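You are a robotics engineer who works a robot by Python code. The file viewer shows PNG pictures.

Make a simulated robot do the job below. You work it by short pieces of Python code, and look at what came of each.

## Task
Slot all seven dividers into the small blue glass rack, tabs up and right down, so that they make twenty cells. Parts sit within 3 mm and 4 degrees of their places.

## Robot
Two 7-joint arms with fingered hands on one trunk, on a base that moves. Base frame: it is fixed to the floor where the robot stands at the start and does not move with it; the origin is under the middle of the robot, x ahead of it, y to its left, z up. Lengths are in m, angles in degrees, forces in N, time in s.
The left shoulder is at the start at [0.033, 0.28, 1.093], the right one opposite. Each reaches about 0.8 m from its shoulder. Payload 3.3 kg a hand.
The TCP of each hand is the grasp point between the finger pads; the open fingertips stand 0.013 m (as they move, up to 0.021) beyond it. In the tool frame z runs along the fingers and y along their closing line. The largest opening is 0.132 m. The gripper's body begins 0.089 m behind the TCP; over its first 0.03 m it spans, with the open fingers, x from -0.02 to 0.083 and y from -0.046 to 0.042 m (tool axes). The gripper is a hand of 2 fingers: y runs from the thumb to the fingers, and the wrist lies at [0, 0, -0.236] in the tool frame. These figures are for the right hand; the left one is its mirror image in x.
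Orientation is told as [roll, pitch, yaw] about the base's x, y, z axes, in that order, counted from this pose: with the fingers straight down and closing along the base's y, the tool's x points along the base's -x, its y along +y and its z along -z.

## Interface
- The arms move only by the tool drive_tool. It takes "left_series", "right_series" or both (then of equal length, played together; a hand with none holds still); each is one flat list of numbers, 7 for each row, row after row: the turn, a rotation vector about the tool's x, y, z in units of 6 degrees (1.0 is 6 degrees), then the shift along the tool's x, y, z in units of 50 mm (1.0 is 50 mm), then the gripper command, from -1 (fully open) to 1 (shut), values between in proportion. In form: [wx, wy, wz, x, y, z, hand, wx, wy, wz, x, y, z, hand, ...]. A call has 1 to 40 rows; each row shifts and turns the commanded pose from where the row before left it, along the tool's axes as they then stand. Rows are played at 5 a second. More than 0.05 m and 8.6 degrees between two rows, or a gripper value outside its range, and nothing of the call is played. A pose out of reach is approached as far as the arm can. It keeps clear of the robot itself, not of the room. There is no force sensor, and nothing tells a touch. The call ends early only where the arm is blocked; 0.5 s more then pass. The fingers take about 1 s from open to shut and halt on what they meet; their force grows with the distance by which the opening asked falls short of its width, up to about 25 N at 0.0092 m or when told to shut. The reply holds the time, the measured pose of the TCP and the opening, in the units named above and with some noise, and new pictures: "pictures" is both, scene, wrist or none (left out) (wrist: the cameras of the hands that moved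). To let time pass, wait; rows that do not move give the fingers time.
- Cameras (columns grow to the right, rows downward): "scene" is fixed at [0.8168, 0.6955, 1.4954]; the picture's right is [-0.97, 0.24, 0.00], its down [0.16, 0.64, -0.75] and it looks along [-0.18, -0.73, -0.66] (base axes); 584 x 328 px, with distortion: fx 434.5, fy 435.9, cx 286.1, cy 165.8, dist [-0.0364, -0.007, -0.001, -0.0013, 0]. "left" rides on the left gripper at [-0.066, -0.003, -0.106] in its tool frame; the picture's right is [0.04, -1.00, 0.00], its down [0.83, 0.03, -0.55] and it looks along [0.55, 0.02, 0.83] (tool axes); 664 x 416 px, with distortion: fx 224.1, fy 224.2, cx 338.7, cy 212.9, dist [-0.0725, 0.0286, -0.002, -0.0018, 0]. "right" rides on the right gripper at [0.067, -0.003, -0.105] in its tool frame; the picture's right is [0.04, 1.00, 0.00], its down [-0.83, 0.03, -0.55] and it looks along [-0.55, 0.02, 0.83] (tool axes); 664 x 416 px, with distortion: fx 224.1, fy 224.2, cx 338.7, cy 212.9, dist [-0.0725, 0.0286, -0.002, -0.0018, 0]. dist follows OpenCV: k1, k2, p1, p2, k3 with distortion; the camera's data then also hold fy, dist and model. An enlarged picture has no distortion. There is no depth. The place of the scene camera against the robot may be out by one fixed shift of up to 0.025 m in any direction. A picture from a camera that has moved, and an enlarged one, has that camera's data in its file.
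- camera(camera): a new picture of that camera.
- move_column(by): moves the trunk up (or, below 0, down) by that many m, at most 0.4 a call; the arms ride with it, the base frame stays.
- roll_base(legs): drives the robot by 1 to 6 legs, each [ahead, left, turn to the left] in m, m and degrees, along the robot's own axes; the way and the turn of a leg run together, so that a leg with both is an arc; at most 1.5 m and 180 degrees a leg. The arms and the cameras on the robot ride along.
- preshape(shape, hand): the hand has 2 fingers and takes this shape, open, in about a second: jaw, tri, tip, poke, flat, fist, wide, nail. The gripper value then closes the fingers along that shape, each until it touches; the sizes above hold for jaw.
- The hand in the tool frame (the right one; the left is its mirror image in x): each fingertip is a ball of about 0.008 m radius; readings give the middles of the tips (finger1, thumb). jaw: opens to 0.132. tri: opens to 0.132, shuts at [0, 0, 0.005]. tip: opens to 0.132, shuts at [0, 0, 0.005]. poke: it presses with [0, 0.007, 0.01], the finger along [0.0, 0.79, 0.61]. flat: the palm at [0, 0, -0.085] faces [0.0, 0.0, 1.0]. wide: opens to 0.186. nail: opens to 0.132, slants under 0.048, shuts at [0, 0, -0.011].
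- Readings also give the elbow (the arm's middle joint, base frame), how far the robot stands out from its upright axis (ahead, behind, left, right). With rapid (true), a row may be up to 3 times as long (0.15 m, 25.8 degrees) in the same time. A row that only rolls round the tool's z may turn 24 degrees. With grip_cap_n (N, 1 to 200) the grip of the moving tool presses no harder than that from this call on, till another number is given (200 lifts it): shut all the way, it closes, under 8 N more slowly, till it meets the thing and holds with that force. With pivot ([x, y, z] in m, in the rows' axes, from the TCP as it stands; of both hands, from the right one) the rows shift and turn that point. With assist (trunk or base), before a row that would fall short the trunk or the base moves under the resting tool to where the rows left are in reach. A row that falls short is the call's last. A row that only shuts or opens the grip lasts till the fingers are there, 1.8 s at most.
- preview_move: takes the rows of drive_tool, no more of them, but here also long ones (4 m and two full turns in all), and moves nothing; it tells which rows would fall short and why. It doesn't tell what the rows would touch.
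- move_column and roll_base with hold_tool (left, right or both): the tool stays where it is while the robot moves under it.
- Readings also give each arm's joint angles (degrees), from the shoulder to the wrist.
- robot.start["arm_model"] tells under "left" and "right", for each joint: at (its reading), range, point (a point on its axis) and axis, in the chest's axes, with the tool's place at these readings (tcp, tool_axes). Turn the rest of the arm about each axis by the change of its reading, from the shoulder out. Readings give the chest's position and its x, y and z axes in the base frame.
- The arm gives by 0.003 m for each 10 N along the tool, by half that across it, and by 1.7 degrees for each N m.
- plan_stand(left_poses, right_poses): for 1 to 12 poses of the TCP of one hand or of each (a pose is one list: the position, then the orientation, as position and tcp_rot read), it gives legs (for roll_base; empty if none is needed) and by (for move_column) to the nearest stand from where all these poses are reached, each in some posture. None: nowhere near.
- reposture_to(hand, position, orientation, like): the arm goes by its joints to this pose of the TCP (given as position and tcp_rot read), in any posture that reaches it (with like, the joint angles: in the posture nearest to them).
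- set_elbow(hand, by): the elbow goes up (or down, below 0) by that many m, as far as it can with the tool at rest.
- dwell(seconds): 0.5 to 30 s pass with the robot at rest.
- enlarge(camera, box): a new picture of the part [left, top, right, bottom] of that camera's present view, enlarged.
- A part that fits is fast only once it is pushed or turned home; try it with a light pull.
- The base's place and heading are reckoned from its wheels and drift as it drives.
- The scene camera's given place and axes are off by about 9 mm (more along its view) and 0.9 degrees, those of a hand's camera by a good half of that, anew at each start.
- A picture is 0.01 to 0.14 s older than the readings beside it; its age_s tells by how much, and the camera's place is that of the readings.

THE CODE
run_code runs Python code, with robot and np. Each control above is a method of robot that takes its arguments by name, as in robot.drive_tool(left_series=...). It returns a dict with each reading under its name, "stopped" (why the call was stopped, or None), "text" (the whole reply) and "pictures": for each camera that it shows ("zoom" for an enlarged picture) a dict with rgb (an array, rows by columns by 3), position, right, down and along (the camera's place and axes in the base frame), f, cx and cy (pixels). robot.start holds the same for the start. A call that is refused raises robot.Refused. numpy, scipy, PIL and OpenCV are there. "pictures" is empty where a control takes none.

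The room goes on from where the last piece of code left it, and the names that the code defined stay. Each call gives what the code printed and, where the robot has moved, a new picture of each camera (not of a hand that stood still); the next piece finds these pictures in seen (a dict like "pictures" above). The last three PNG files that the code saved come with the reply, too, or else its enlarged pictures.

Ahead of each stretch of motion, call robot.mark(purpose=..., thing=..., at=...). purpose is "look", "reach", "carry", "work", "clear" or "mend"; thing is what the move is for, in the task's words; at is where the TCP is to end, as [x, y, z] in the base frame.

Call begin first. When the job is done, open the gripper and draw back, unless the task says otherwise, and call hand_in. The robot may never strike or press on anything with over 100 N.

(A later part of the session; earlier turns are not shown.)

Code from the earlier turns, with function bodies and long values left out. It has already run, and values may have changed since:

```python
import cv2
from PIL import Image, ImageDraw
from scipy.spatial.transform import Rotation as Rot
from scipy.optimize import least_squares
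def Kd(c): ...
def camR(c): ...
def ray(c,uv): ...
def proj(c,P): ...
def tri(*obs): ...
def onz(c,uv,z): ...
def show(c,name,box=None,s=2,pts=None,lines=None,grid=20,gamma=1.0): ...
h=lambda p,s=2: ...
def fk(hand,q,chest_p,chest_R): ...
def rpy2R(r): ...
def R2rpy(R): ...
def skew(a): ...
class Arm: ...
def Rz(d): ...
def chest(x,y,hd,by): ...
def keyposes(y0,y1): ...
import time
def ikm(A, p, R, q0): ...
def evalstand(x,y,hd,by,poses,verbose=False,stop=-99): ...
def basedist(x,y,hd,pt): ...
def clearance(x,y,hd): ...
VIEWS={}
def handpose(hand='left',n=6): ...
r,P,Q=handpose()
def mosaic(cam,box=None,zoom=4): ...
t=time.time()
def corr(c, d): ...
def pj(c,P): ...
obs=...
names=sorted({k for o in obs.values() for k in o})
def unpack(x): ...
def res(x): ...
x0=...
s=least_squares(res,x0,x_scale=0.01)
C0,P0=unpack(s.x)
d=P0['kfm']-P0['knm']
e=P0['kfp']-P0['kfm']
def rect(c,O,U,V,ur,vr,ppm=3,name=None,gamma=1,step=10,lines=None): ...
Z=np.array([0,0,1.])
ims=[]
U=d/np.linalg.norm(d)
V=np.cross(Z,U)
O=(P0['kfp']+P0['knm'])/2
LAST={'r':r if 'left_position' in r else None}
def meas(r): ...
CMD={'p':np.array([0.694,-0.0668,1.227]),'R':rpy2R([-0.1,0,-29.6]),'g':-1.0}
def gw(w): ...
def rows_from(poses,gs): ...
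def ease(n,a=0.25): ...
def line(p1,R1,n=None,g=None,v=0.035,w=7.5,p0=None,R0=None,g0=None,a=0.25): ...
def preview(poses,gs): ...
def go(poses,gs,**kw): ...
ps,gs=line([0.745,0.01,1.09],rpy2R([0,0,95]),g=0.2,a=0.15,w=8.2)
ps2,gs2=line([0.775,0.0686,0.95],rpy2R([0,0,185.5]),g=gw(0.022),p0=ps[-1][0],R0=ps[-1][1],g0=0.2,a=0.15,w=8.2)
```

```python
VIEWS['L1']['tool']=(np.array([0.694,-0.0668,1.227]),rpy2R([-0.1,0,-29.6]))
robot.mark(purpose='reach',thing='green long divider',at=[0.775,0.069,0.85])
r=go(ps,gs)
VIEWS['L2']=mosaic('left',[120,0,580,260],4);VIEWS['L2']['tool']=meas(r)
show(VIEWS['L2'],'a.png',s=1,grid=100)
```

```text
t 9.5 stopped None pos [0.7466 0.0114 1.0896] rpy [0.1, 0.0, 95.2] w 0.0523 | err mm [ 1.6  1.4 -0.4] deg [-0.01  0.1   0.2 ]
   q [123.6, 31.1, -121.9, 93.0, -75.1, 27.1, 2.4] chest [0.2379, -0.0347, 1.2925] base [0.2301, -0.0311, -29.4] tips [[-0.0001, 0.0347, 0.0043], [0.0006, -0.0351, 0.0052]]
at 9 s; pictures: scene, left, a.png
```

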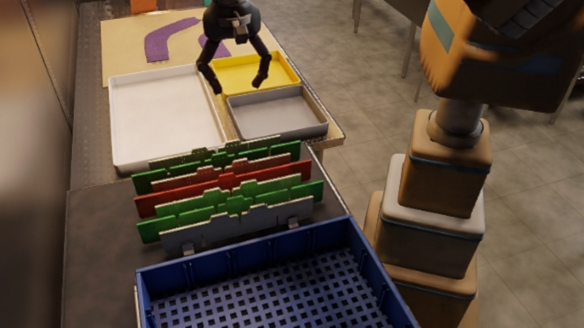

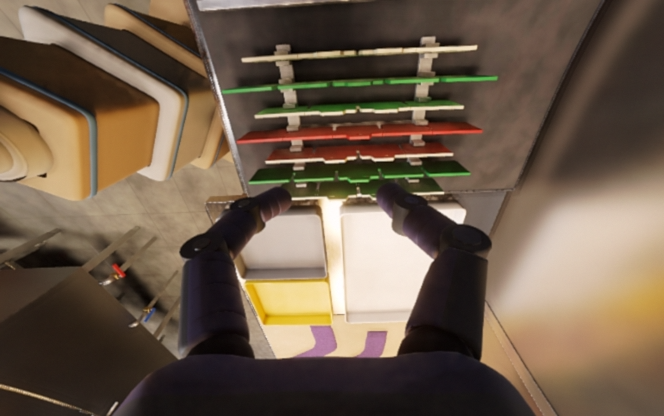

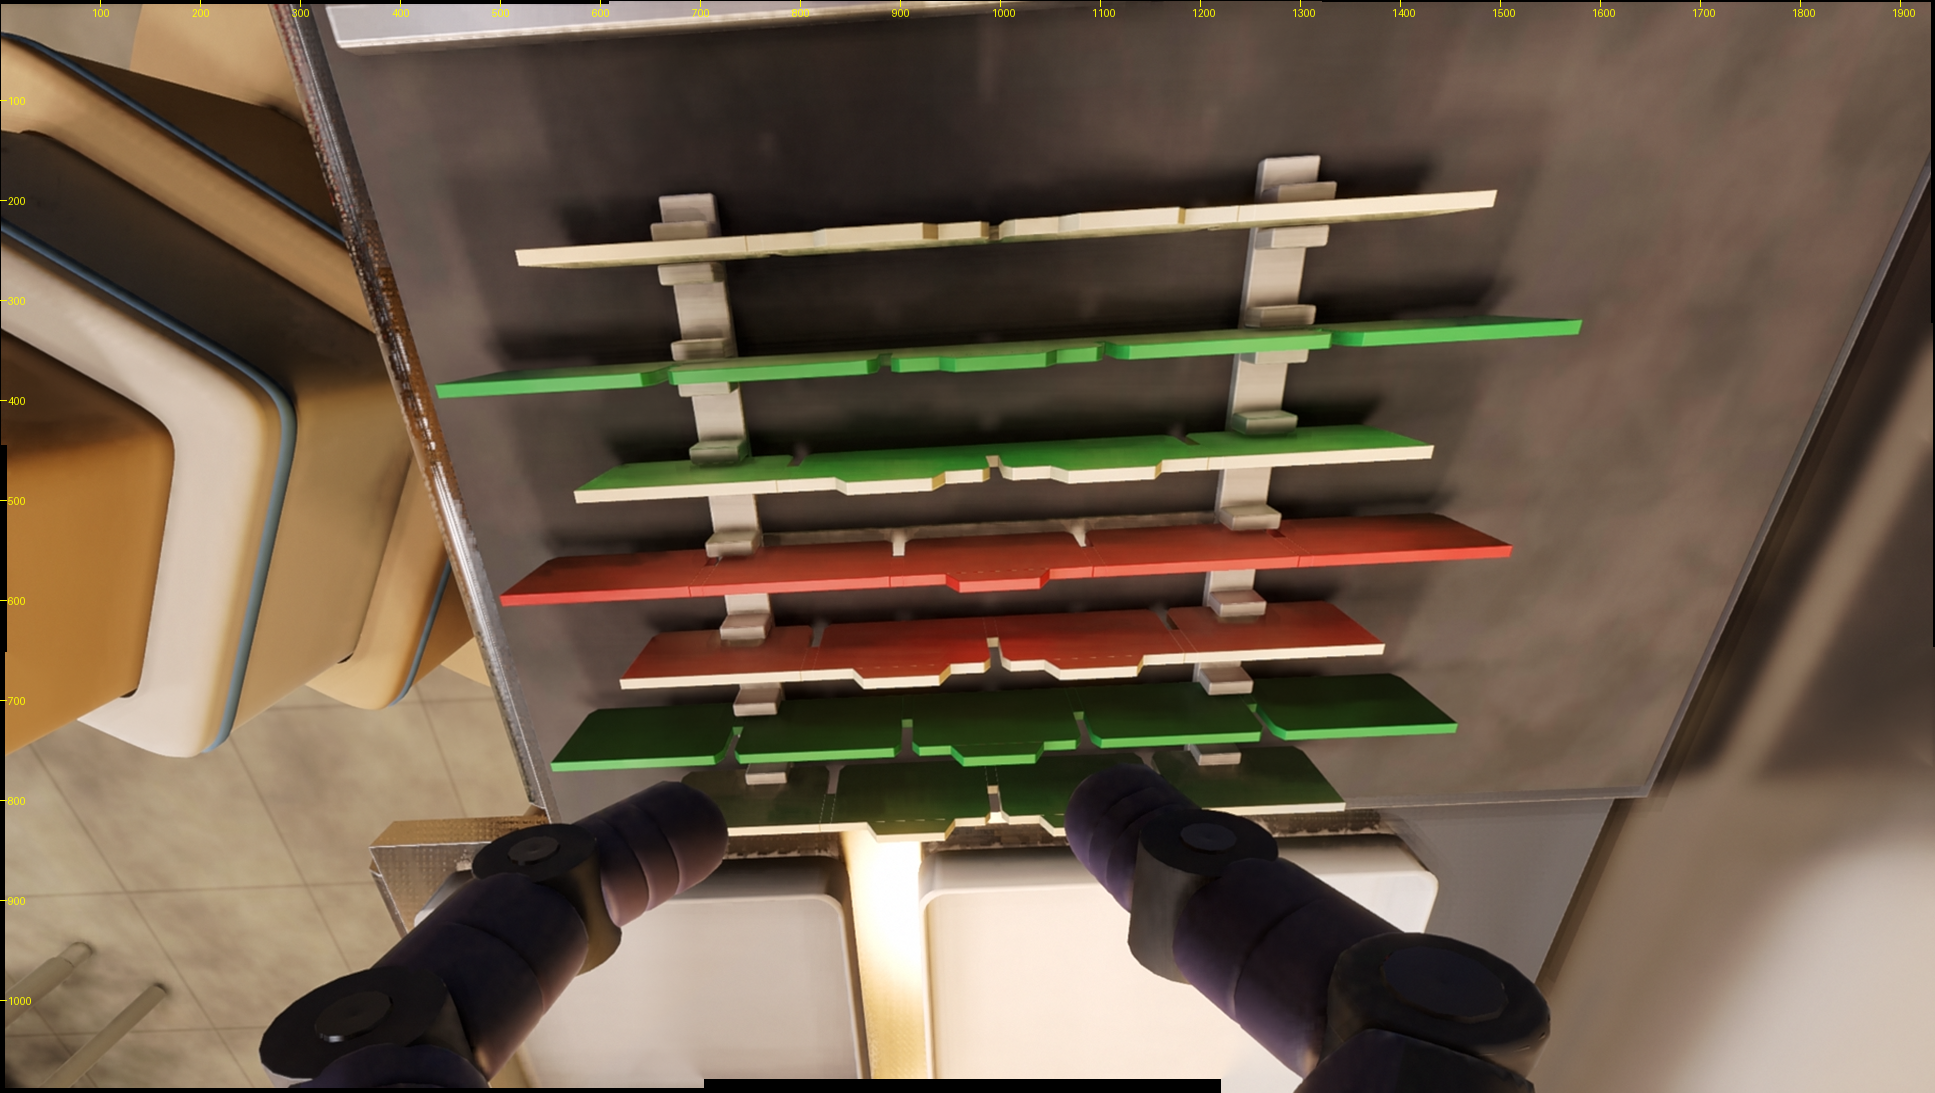

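```python
SH=robot.enlarge(camera='scene',box=[160,10,310,100])['pictures']['zoom']
p,R=meas(r)
rect(corr(SH,s.x[12:18]),p,R[:,1],-R[:,2],(-100,100),(-40,140),5,'a.png',gamma=0.5)
obs['L2']={'1n':(517,258),'1f':(1495,198),'2n':(437,391),'2f':(1580,327),'3n':(575,497),'3f':(1432,451),'4n':(501,601),'4f':(1511,551),'5n':(621,684),'5f':(1383,649),'6n':(552,767),'6f':(1456,728),'7f':(1345,806)}
def unpack2(x):
    P={n:np.r_[x[20+2*i:22+2*i],x[19] if n[0]=='k' else x[18]] for i,n in enumerate(names)}
    return {v:corr(VIEWS[v],x[6*j:6*j+6]) for j,v in [(0,'L1'),(0,'L2'),(1,'R1'),(2,'S1')]},P
def res2(x):
    C,P=unpack2(x);r=[]
    for v,o in obs.items():
        for n,uv in o.items(): r+=list(pj(C[v],P[n])[0]-uv)
    r+=list(x[:18]/np.array([.002]*3+[.004]*3+[.01]*3+[.01]*3+[.015]*3+[.01]*3))
    return np.array(r)
s2=least_squares(res2,s.x,x_scale=0.01);C0,P0=unpack2(s2.x);print(np.abs(s2.fun).max(),s2.fun.std());print(s2.x[:18].reshape(3,6))
for i in '1234567':
    d=P0[i+'f']-P0[i+'n'];print(i,(P0[i+'f']+P0[i+'n'])/2,np.linalg.norm(d),np.degrees(np.arctan2(d[1],d[0])))
d=P0['kfm']-P0['knm'];e=P0['kfp']-P0['kfm'];print(np.linalg.norm(d),np.degrees(np.arctan2(d[1],d[0])),np.linalg.norm(e),np.degrees(np.arctan2(e[1],e[0])),(P0['kfp']+P0['knm'])/2)
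```

```text
2.1421913981783987 0.5161370752452311
[[ 0.0022 -0.0004 -0.0017 -0.0041  0.0002  0.0025]
 [ 0.0027 -0.008   0.0214  0.01   -0.0119 -0.0056]
 [-0.0013  0.0025  0.0238 -0.0016 -0.0084 -0.015 ]]
1 [0.7691 0.0957 0.8421] 0.3096006995549562 5.528512625107748
2 [0.7726 0.0601 0.8421] 0.3871308083979755 5.473949991691498
3 [0.776  0.0242 0.8421] 0.30971344783937993 5.467825003964261
4 [ 0.7796 -0.0116  0.8421] 0.3874130637615987 5.462950392108919
5 [ 0.7828 -0.0474  0.8421] 0.3095749316892171 5.46836439334605
6 [ 0.7864 -0.0834  0.8421] 0.38751078031504393 5.4303233419425
7 [ 0.7898 -0.1188  0.8421] 0.3094514381827011 5.532971897695218
0.40650212190870355 5.464443141089115 0.3218616541840011 95.6050364804449 [0.7443 0.3353 0.8524]
at 9 s; pictures: a.png
```

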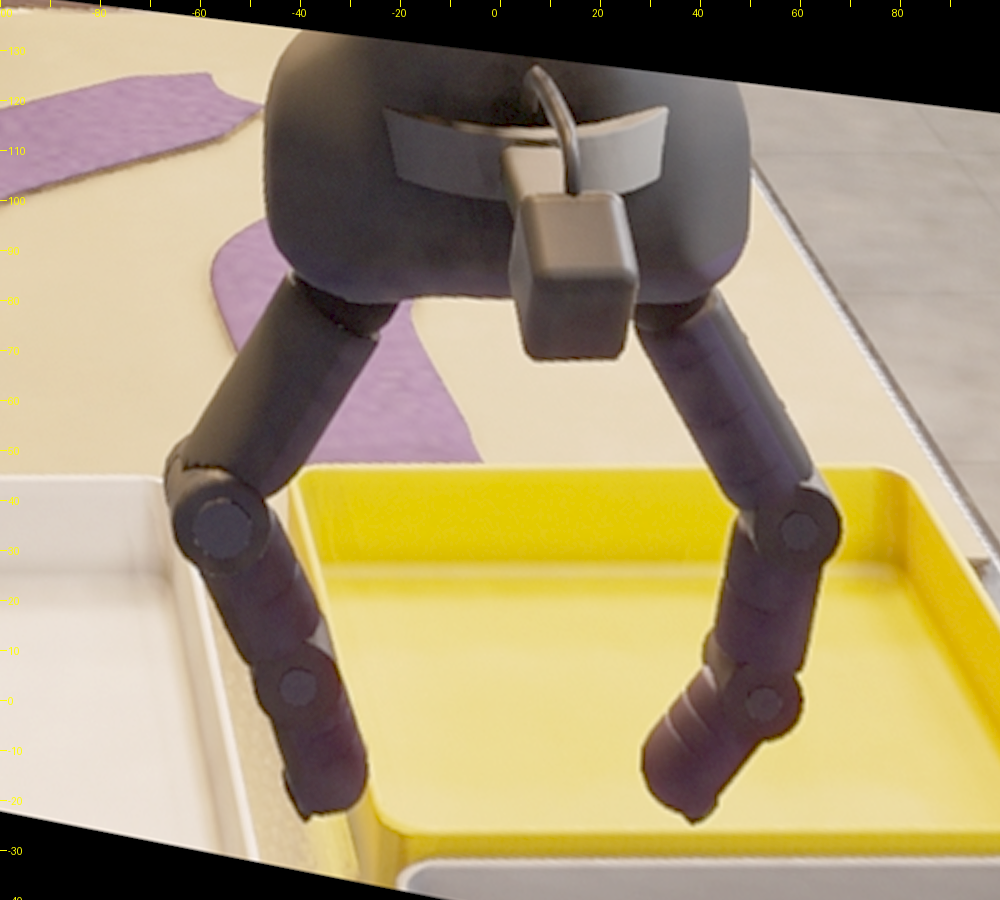

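```python
show(VIEWS['L2'],'a.png',box=[540,720,1260,960],s=2,grid=50,gamma=0.5)
VIEWS['RT']=mosaic('right',[130,160,540,260],4)
show(VIEWS['RT'],'b.png',s=1,grid=50,gamma=0.7)
show(VIEWS['L1'],'c.png',box=[680,940,1000,1200],s=3,grid=50,gamma=0.8)
```

```text
at 9 s; pictures: a.png, b.png, c.png
```

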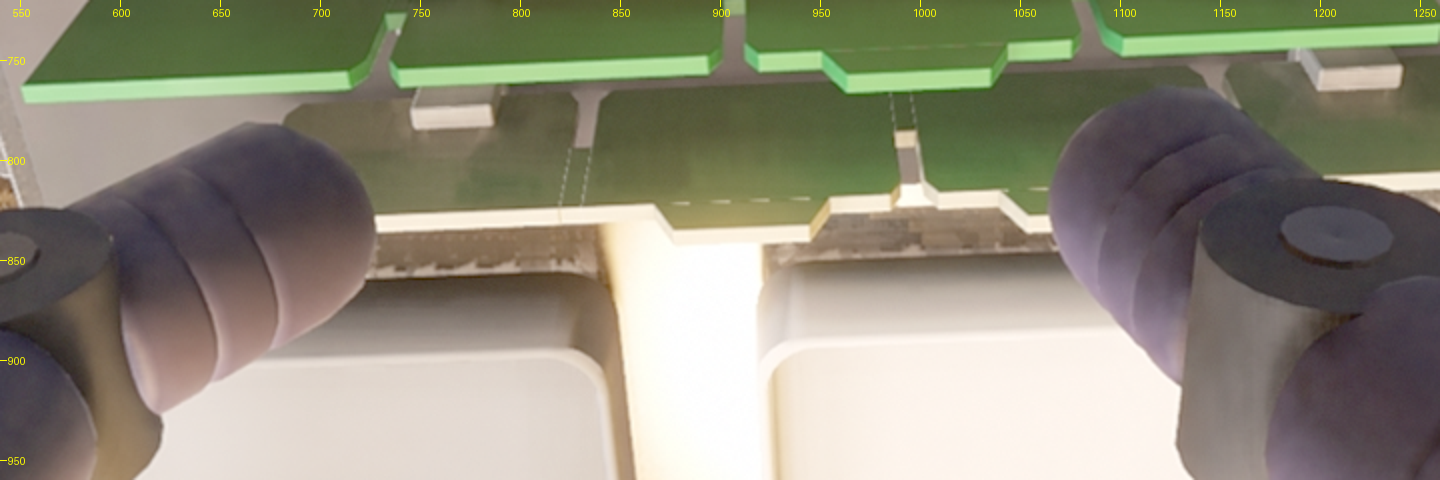

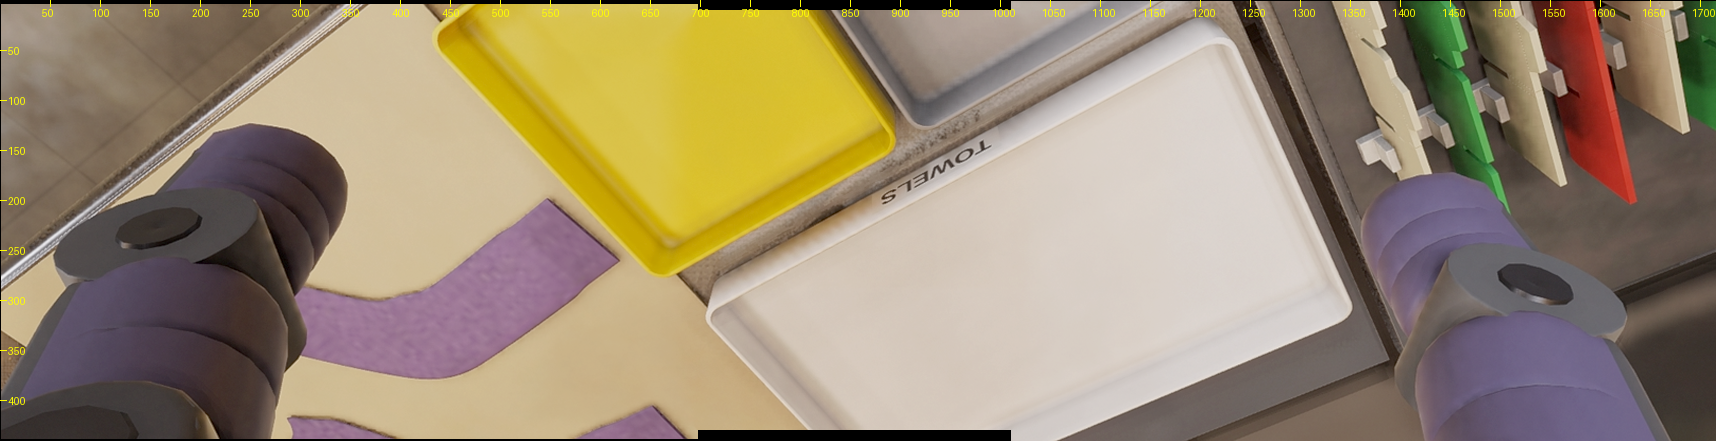

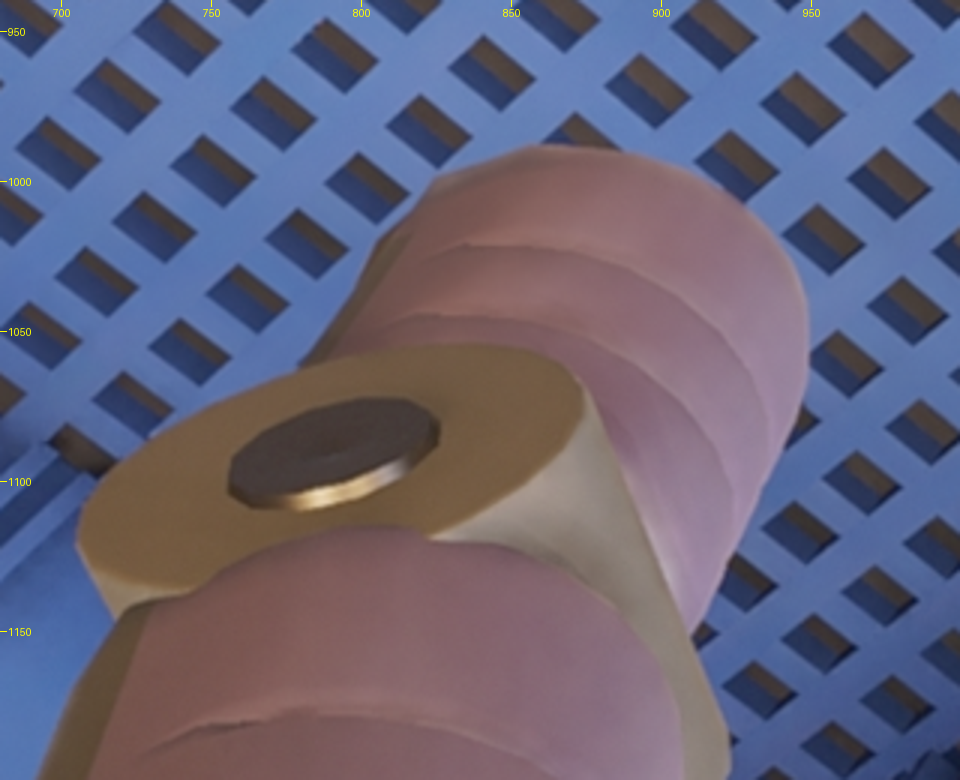

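```python
VIEWS['RT']['tool']=(np.array([0.5206,-0.324,1.2735]),rpy2R([-0.2,0,-29.6]))
def o2(pts,off,s_): return [((p[0]+.5)/s_-.5+off[0],(p[1]+.5)/s_-.5+off[1]) for p in pts]
TIPS=[('L2',[-0.0001,0.0347,0.0043],o2([(280,126),(320,143),(355,180),(374,220),(374,250),(362,285),(330,315)],(540,720),2)),
('L2',[0.0006,-0.0351,0.0052],o2([(1160,88),(1130,95),(1095,115),(1065,150),(1051,190),(1053,230),(1070,270)],(540,720),2)),
('L1',[0,0.0741,0.0049],o2([(540,146),(630,152),(700,178),(760,222),(795,275),(809,330),(806,390)],(680,940),3)),
('RT',[-0.0003,-0.0745,0.0062],[(250,124),(285,131),(320,147),(342,172),(347,195),(340,220)]),
('RT',[0.0002,0.0744,0.0049],[(1362,235),(1366,210),(1385,187),(1410,176),(1445,173),(1475,182)])]
def raym(c,uv):
    v=np.array([c['right'],c['down'],c['along']]).T@np.array([(uv[0]-c['cx'])/c['f'],(uv[1]-c['cy'])/c['f'],1]);return v/np.linalg.norm(v)
def tipres(dl,dr,rad):
    out=[]
    for v,tp,pts in TIPS:
        c=corr(VIEWS[v],dl if v[0]=='L' else dr);p,R=VIEWS[v]['tool'];T=p+R@np.array(tp)-c['position']
        for uv in pts: out.append((np.linalg.norm(np.cross(T,raym(c,uv)))-rad)/0.0004)
    return np.array(out)
def res3(x):
    C,P=unpack2(x);r=[]
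    for v,o in obs.items():
        for n,uv in o.items(): r+=list(pj(C[v],P[n])[0]-uv)
    r+=list(x[:18]/np.array([.01]*3+[.01]*3+[.01]*3+[.01]*3+[.02]*3+[.015]*3))
    return np.r_[r,tipres(x[:6],x[6:12],x[-1])]
s3=least_squares(res3,np.r_[s2.x,0.008],x_scale=0.01);C0,P0=unpack2(s3.x);print(np.abs(s3.fun).max(),s3.fun.std());print(s3.x[:18].reshape(3,6),s3.x[-1]);print(tipres(s3.x[:6],s3.x[6:12],s3.x[-1]).round(1))
for i in '1234567':
    d=P0[i+'f']-P0[i+'n'];print(i,(P0[i+'f']+P0[i+'n'])/2,np.linalg.norm(d),np.degrees(np.arctan2(d[1],d[0])))
d=P0['kfm']-P0['knm'];e=P0['kfp']-P0['kfm'];print(np.linalg.norm(d),np.degrees(np.arctan2(d[1],d[0])),np.linalg.norm(e),np.degrees(np.arctan2(e[1],e[0])),(P0['kfp']+P0['knm'])/2)
```

```text
1.6895976686996226 0.6278749684501446
[[ 0.0058  0.0033 -0.0091 -0.0065 -0.0077  0.0029]
 [ 0.0029 -0.0015  0.0146  0.0141 -0.0129 -0.0037]
 [-0.0056 -0.004   0.0175 -0.002  -0.0041 -0.0131]] 0.008681830602266627
[ 0.5  0.5  0.2  0.8  0.5 -0.  -1.7  0.6  0.6  0.6  0.6  0.7  0.5  0.4 -1.6 -1.5 -1.1 -0.4 -0.1  0.   0.3  0.8 -1.  -0.8 -0.1 -0.1 -0.4 -0.9  0.4  1.   0.7
  0.3 -0.2]
1 [0.77   0.0958 0.8506] 0.30958051789074503 5.2658960879171985
2 [0.7733 0.0601 0.8506] 0.3871873459109109 5.225457308180671
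3 [0.7766 0.0242 0.8506] 0.30969433461691565 5.244954338944724
4 [ 0.7799 -0.0116  0.8506] 0.38724979789338504 5.282054698633278
5 [ 0.7831 -0.0474  0.8506] 0.30954569229943785 5.315584828774617
6 [ 0.7864 -0.0833  0.8506] 0.38736351955665094 5.313721482171633
7 [ 0.7897 -0.1188  0.8506] 0.30949014414051396 5.44190075830692
0.40713949062183996 5.261413443847191 0.3258776532447443 95.111413306904 [0.7467 0.3376 0.8611]
at 9 s; pictures: none, as the robot has not moved
```

```python
from scipy.ndimage import map_coordinates, gaussian_filter
SHP=dict(LL=193.65,LS=154.8,H=60,T=2.0,sw=2.5,cw=3,ch=6,tb=19.7,tt=15.3,th=12,sd=30.3,pit=78,
         a=195.5,b=156.5,wt=7,fd=72,gp=19.5,hu=5.5,hv=5.5,rg=2.5,ro=6,rd=8,rt=10,rc=12,gv=19.5)
def profile(kind,S):
    L=S['LS'] if kind=='W' else S['LL'];H=S['H'];p=S['pit'];sw,cw,ch,sd=S['sw'],S['cw'],S['ch'],S['sd']
    four=[-1.5*p,-.5*p,.5*p,1.5*p]
    top,bot,tabs={'G':(four,[],[0]),'R':([],four,[0]),'W':([0],[-p,p],[-p/2,p/2])}[kind]
    pts=[(-L,0)]
    for u,k in sorted([(u,'s') for u in top]+[(u,'t') for u in tabs]):
        if k=='s': pts+=[(u-sw-cw,0),(u-sw,-ch),(u-sw,-sd),(u+sw,-sd),(u+sw,-ch),(u+sw+cw,0)]
        else: pts+=[(u-S['tb'],0),(u-S['tt'],S['th']),(u+S['tt'],S['th']),(u+S['tb'],0)]
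    pts+=[(L,0),(L,-H+ch),(L-cw,-H)]
    for u in bot[::-1]: pts+=[(u+sw+cw,-H),(u+sw,-H+ch),(u+sw,-H+sd),(u-sw,-H+sd),(u-sw,-H+ch),(u-sw-cw,-H)]
    pts+=[(-L+cw,-H),(-L,-H+ch)]
    return np.array(pts)
def edges(kind,S):
    E=[]
    if kind!='K':
        P=profile(kind,S);Q=np.roll(P,-1,0);n=len(P);T=S['T']
        for t in (-T,T): E.append(np.stack([np.c_[P[:,0],np.full(n,t),P[:,1]],np.c_[Q[:,0],np.full(n,t),Q[:,1]]],1))
        E.append(np.stack([np.c_[P[:,0],np.full(n,-T),P[:,1]],np.c_[P[:,0],np.full(n,T),P[:,1]]],1))
        return np.concatenate(E)/1000
    # rack: origin at floor top centre
    a,b,wt,fd=S['a'],S['b'],S['wt'],S['fd']
    for i in range(-9,10):
        for j in range(-7,8):
            u,v=i*S['gp'],j*S['gv'];hu,hv=S['hu'],S['hv']
            c=[(u-hu,v-hv,0),(u+hu,v-hv,0),(u+hu,v+hv,0),(u-hu,v+hv,0)]
            E+=[(c[k],c[(k+1)%4]) for k in range(4)]
    for A,B in [(a,b),(a+wt,b+wt)]:
        c=[(-A,-B,fd),(A,-B,fd),(A,B,fd),(-A,B,fd)];E+=[(c[k],c[(k+1)%4]) for k in range(4)]
    p=S['pit'];zt=fd-S['rt'];zc=zt-S['rc']
    for ax,offs,W in [(0,[-p,0,p],a),(1,[-1.5*p,-.5*p,.5*p,1.5*p],b)]:
        for o in offs:
            for sg in(-1,1):
                f=(lambda d,l,z:(sg*(W-d),o+l,z)) if ax==0 else (lambda d,l,z:(o+l,sg*(W-d),z))
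                for e in(-1,1):
                    d=S['rd'];g=e*S['rg'];ro=e*S['ro']
                    E+=[(f(d,g,0),f(d,g,zc)),(f(d,ro,0),f(d,ro,zt)),(f(d,g,zc),f(d,ro*0.93,zt)),(f(d,ro*.96,zt),f(0,ro*.96,zt))]
    return np.array(E,float)/1000
def rackboxes(S):
    a,b,wt,fd=S['a'],S['b'],S['wt'],S['fd'];B=[]
    for sg in(-1,1):
        B+=[((sg*a,-b-wt,-10),(sg*(a+wt),b+wt,fd)),((-a-wt,sg*b,-10),(a+wt,sg*(b+wt),fd))]
    p=S['pit'];zc=fd-S['rt']-S['rc']
    for sg in(-1,1):
        for e in(-1,1):
            for o in[-p,0,p]:B.append(((sg*a,o+e*S['rg'],0),(sg*(a-S['rd']),o+e*S['ro'],zc)))
            for o in[-1.5*p,-.5*p,.5*p,1.5*p]:B.append(((o+e*S['rg'],sg*b,0),(o+e*S['ro'],sg*(b-S['rd']),zc)))
    B=np.array(B,float);return (B.min(1)+0.3)/1000,(B.max(1)-0.3)/1000
_pm={}
def pmask(kind):
    if kind not in _pm:
        m=np.zeros((400,1700),np.uint8);P=profile(kind,SHP);cv2.fillPoly(m,[np.round(np.c_[P[:,0]*4+850,P[:,1]*4+300]).astype(np.int32)],1)
        _pm[kind]=cv2.erode(m,np.ones((3,3),np.uint8))
    return _pm[kind]
def occluded(c,X,objs):
    o=c['position'];oc=np.zeros(len(X),bool)
    for kind,p,R in objs.values():
        O=R.T@(o-p);D=(X-p)@R-O;D=np.where(np.abs(D)<1e-9,1e-9,D);ln=np.linalg.norm(D,axis=1)
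        if kind=='K':
            lo,hi=rackboxes(SHP)
            for l,h_ in zip(lo,hi):
                t1=(l-O)/D;t2=(h_-O)/D;tn=np.minimum(t1,t2).max(1);tf=np.maximum(t1,t2).min(1)
                oc|=(tn<tf)&(tn<1-0.0003/ln)&(tf>0)
        else:
            T=(SHP['T']-0.25)/1000;m=pmask(kind)
            l=np.array([-.2,-T,-.061]);h_=np.array([.2,T,.013])
            t1=(l-O)/D;t2=(h_-O)/D;tn=np.minimum(t1,t2).max(1).clip(0,None);tf=np.minimum(np.maximum(t1,t2).min(1),1)
            k=np.where(tn<tf)[0]
            for s_ in np.linspace(0,1,14):
                Q=O+D[k]*(tn[k]+(tf[k]-tn[k])*s_)[:,None]
                oc[k]|=m[np.round(Q[:,2]*4000+300).astype(int).clip(0,399),np.round(Q[:,0]*4000+850).astype(int).clip(0,1699)]>0
    return oc
def samples(kind,step=0.004):
    E=edges(kind,SHP);I=[];T=[]
    for i,e in enumerate(E):
        L=np.linalg.norm(e[1]-e[0]);n=max(1,int(L/step)) if not(kind=='K' and i<19*15*4) else 1
        I+=[i]*n;T+=list((np.arange(n)+.5)/n)
    return np.array(I),np.array(T)
def prep(c):
    if 'g' not in c:
        im=np.sqrt(c['rgb'].astype(np.float32)/255);im=cv2.GaussianBlur(im,(0,0),1.0)
        c['g']=(cv2.Sobel(im,cv2.CV_32F,1,0,ksize=3)/8,cv2.Sobel(im,cv2.CV_32F,0,1,ksize=3)/8)
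        v=(c['rgb'].sum(2)>0).astype(np.uint8)
        if 'mask' in c: v&=1-c['mask']
        c['valid']=cv2.erode(v,np.ones((9,9),np.uint8),borderValue=0)>0
    return c
def visible(c,name,objs):
    kind,p,R=objs[name];E=edges(kind,SHP);I,T=samples(kind)
    X=(E[I,0]+(E[I,1]-E[I,0])*T[:,None])@R.T+p;D=(E[I,1]-E[I,0])@R.T;D/=np.linalg.norm(D,axis=1)[:,None]
    front=(X-c['position'])@c['along']>0.03
    uv=pj(c,X);t=pj(c,X+D*1e-3)-uv;tl=np.linalg.norm(t,axis=1);n=np.c_[-t[:,1],t[:,0]]/tl[:,None]
    H,W=c['valid'].shape;ok=front&(uv[:,0]>5)&(uv[:,0]<W-6)&(uv[:,1]>5)&(uv[:,1]<H-6)&(tl>0.3)
    ok[ok]&=c['valid'][uv[ok,1].astype(int),uv[ok,0].astype(int)]
    ok[ok]&=~occluded(c,X[ok],objs)
    return I[ok],T[ok],uv[ok],n[ok]
def match(c,name,objs,k=4,thr=0.006):
    I,T,uv,n=visible(c,name,objs)
    if len(I)==0: return I,T,uv,n
    d=np.arange(-k,k+.01,0.5);tn=np.c_[n[:,1],-n[:,0]];G=0
    for a in(-1.5,0,1.5):
        Q=(uv[:,None]+n[:,None]*d[None,:,None]+a*tn[:,None]).astype(np.float32)
        gx=cv2.remap(c['g'][0],Q[...,0],Q[...,1],cv2.INTER_LINEAR);gy=cv2.remap(c['g'][1],Q[...,0],Q[...,1],cv2.INTER_LINEAR)
        G=G+(gx*n[:,None,0:1]+gy*n[:,None,1:2])/3
    G=np.linalg.norm(G,axis=2);pk=(G[:,1:-1]>=G[:,:-2])&(G[:,1:-1]>G[:,2:])&(G[:,1:-1]>thr)
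    sc=np.where(pk,np.sqrt(G[:,1:-1])*np.exp(-0.5*(d[1:-1]/(0.7*k))**2),0);j=sc.argmax(1)+1;ok=sc.max(1)>0
    a=np.arange(len(j));g0,g1,g2=G[a,j-1],G[a,j],G[a,j+1];off=d[j]+0.25*(g0-g2)/(g0-2*g1+g2-1e-12)
    return I[ok],T[ok],(uv+n*off[:,None])[ok],n[ok]
def overlay(c,objs,name,which=None,box=None,s_=1,gamma=0.8):
    im=c['rgb'];box=box or [0,0,im.shape[1],im.shape[0]];l,t,r_,b=box
    I=np.array(Image.fromarray((255*(im[t:b,l:r_]/255.)**gamma).astype(np.uint8)).resize((int((r_-l)*s_),int((b-t)*s_)),Image.BICUBIC))
    for nm in which or objs:
        _,_,uv,n=visible(c,nm,objs);q=(uv-[l,t]+.5)*s_-.5;tn=np.c_[n[:,1],-n[:,0]]*2
        for a_,b_ in zip(q-tn,q+tn): cv2.line(I,tuple((a_*16).astype(int)),tuple((b_*16).astype(int)),(255,255,0) if nm=='K' else (255,0,255),1,cv2.LINE_AA,4)
    Image.fromarray(I).save(name)
KIND=dict(zip('1234567','WGWRWGW'))
OBJ={i:(KIND[i],(P0[i+'f']+P0[i+'n'])/2,Rz(np.degrees(np.arctan2(*(P0[i+'f']-P0[i+'n'])[1::-1])))) for i in KIND}
OBJ['K']=('K',np.array([0.7467,0.3376,0.8611-0.072]),Rz(5.25))
def fingermask(v,polys):
    m=np.zeros(VIEWS[v]['rgb'].shape[:2],np.uint8)
    for P in polys: cv2.fillPoly(m,[np.array(P,np.int32)],1)
    VIEWS[v]['mask']=m
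fingermask('L1',[[(700,1090),(800,1030),(830,980),(920,985),(960,1040),(930,1409),(590,1409),(590,1300)]])
fingermask('L2',[[(460,860),(670,775),(735,810),(735,880),(460,1090)],[(1060,790),(1130,755),(1290,840),(1290,1000),(1060,900)]])
fingermask('R1',[[(195,1100),(230,1050),(330,1040),(400,1090),(440,1203),(195,1203)]])
for v in ['L1','L2','S1','R1']: prep(VIEWS[v])
C0,_=unpack2(s3.x)
overlay(C0['L1'],OBJ,'a.png');overlay(C0['S1'],OBJ,'b.png',s_=1.4)
```

```text
at 9 s; pictures: a.png, b.png
```

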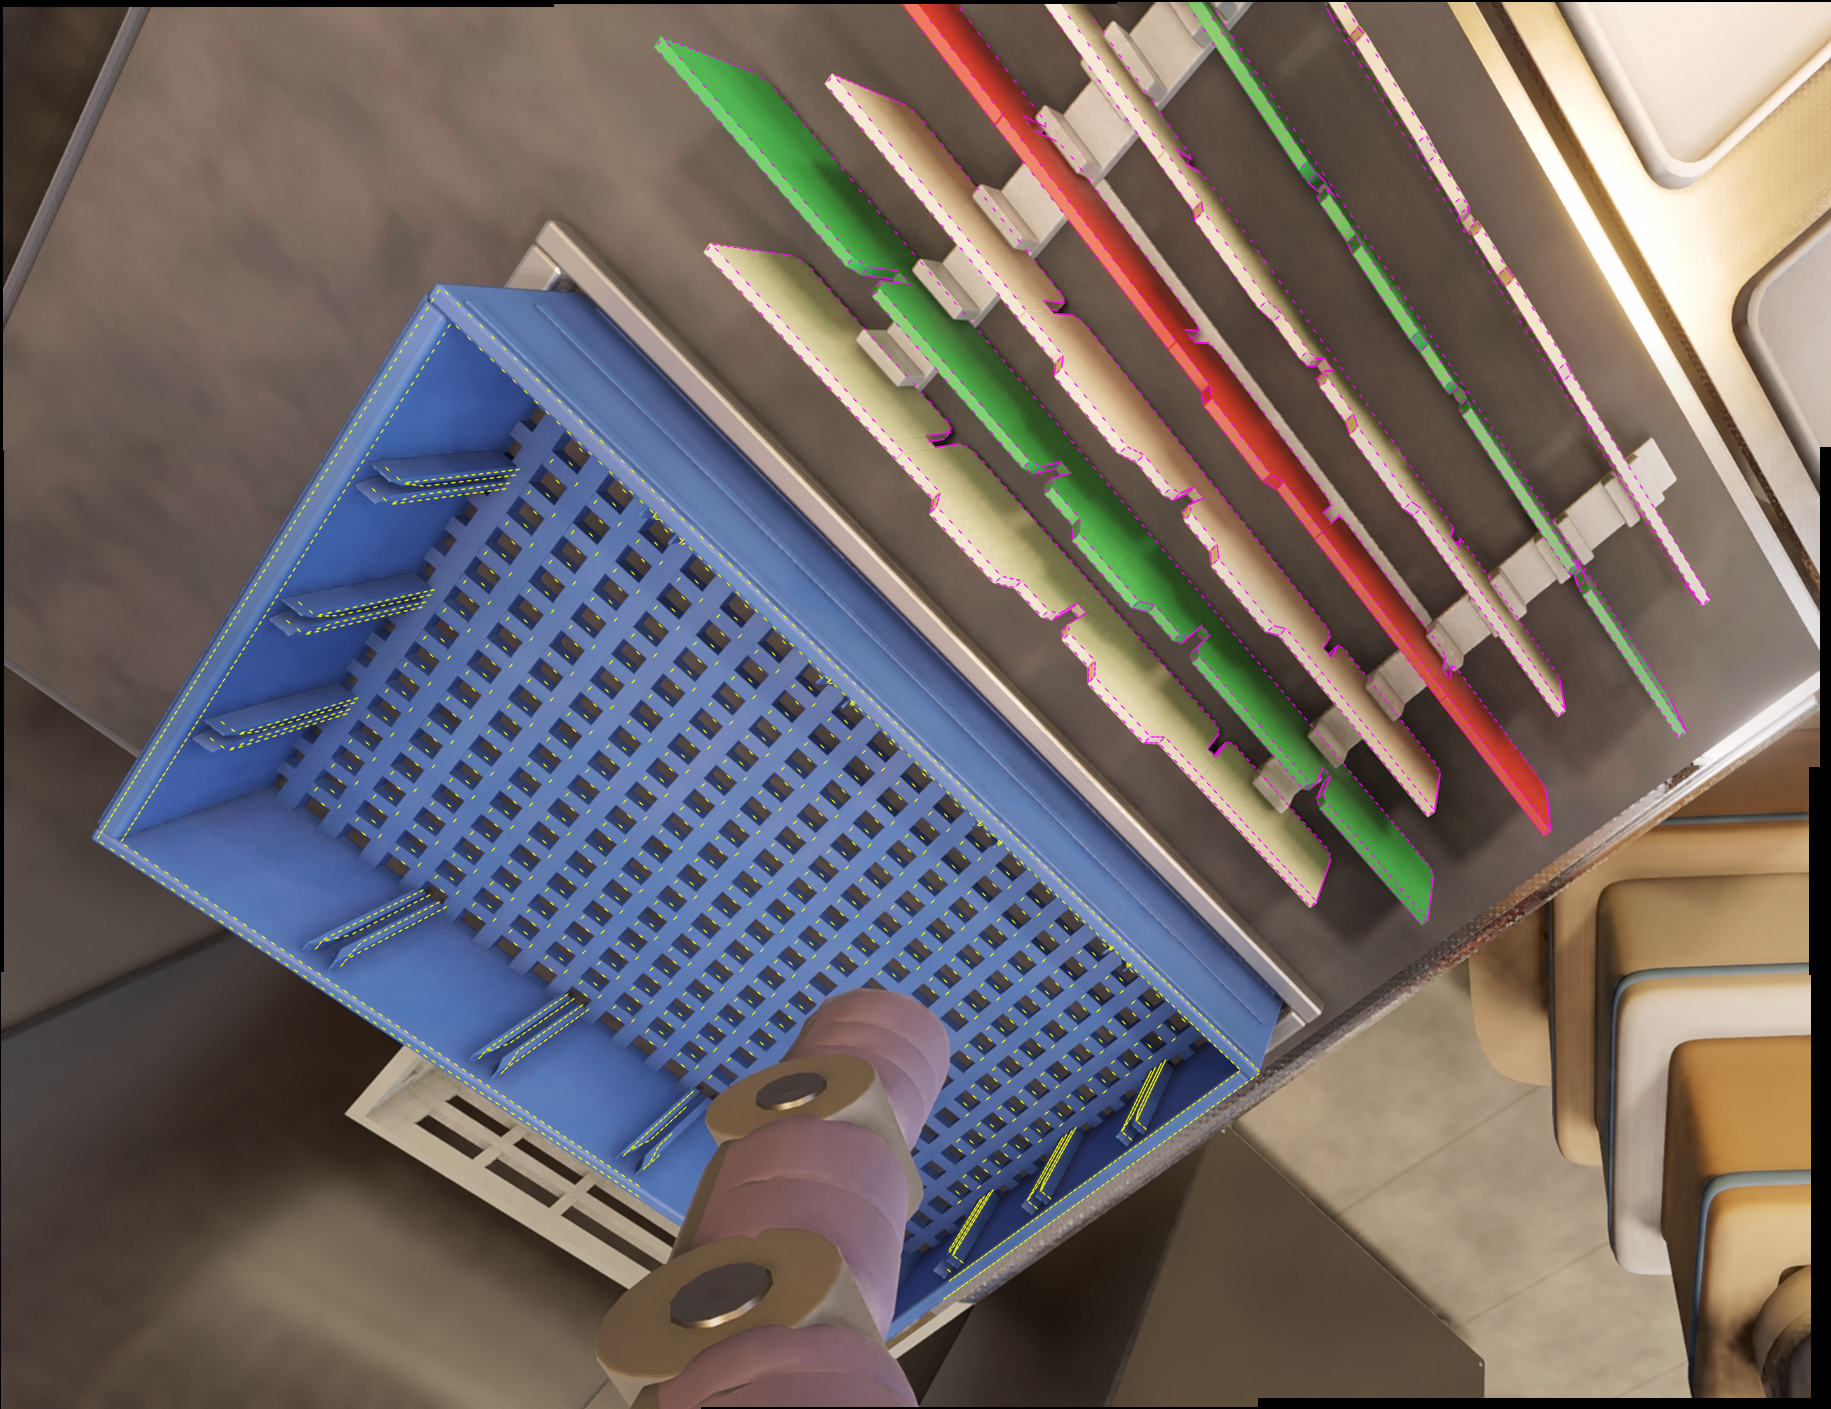

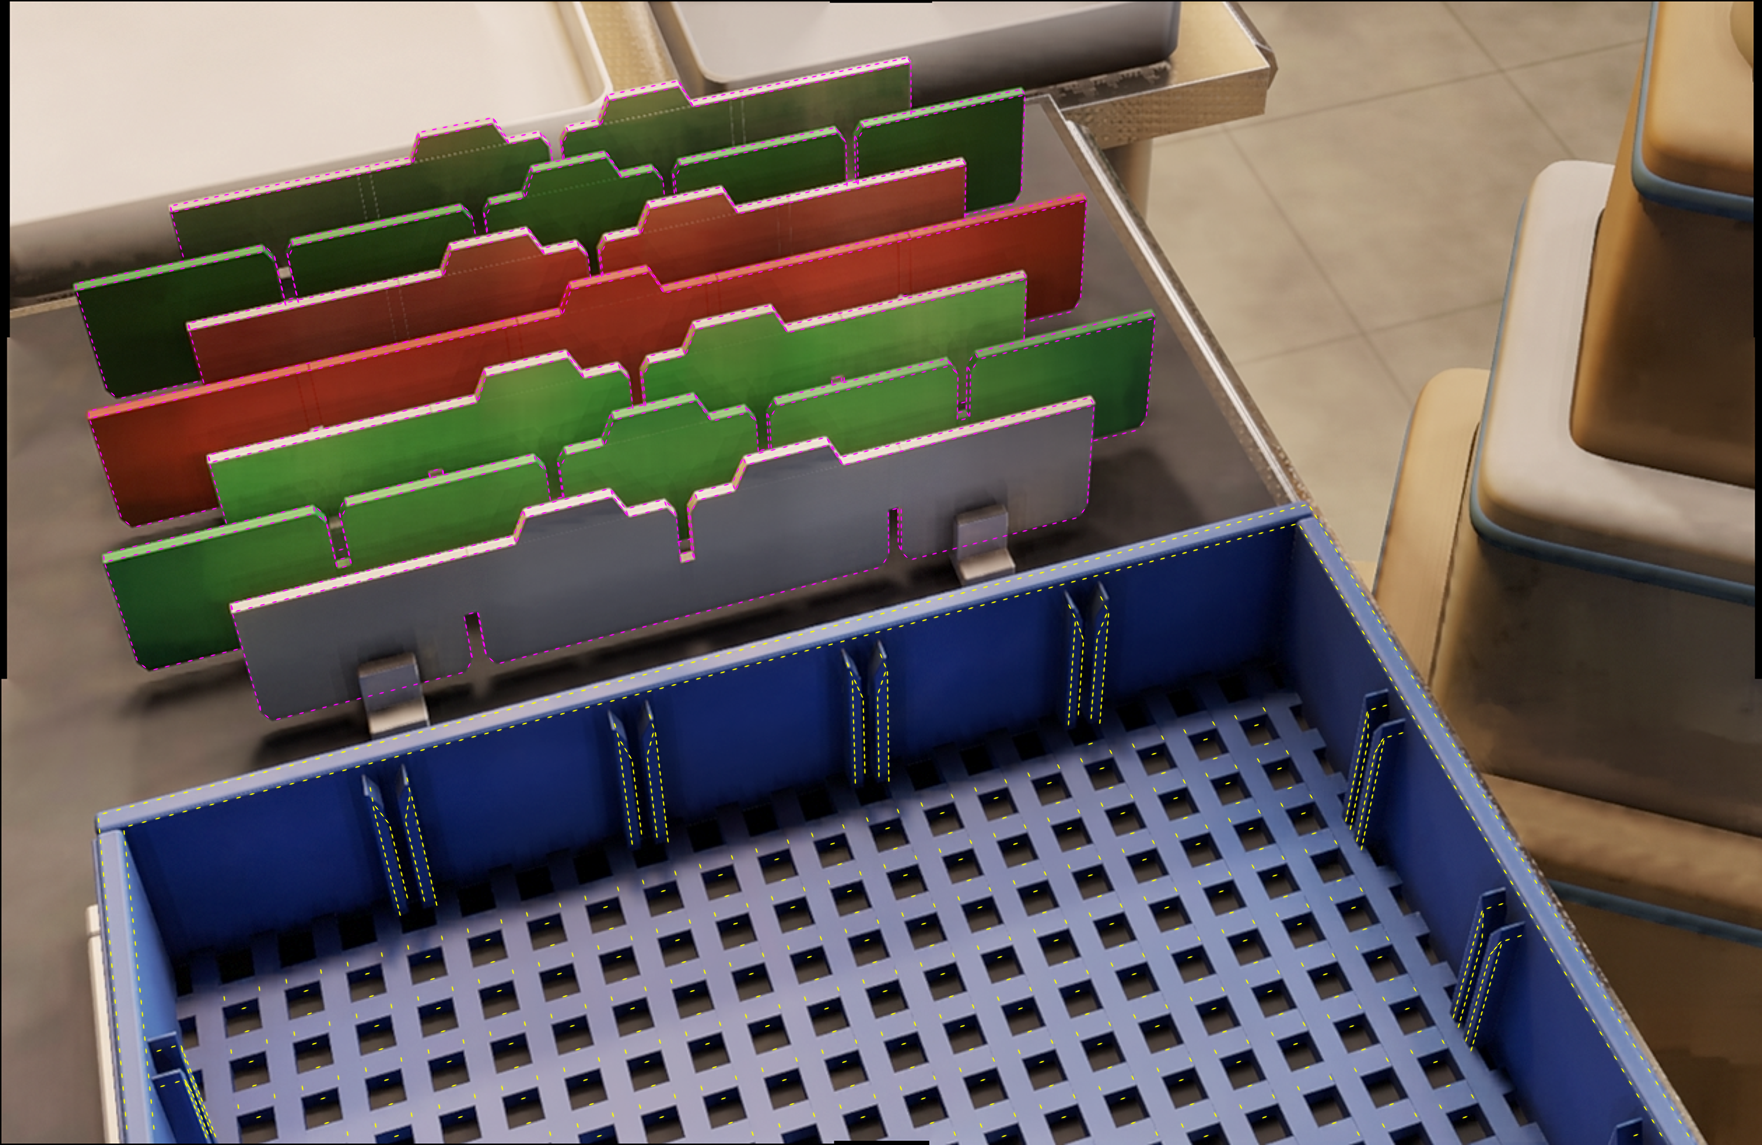

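```python
_,p,R=OBJ['K']
rect(C0['L1'],p,R[:,0],R[:,1],(-215,215),(-175,175),3,'a.png');
rect(C0['S1'],p,R[:,0],R[:,1],(-215,215),(-175,175),3,'b.png');
a_=rect(C0['S1'],p-R[:,1]*0.149,R[:,0],R[:,2],(-210,210),(-10,85),4,gamma=0.6);b_=rect(C0['L1'],p+R[:,1]*0.149,R[:,0],R[:,2],(-210,210),(-10,85),4)
Image.fromarray(np.vstack([a_,b_])).save('c.png')
```

```text
at 9 s; pictures: a.png, b.png, c.png
```

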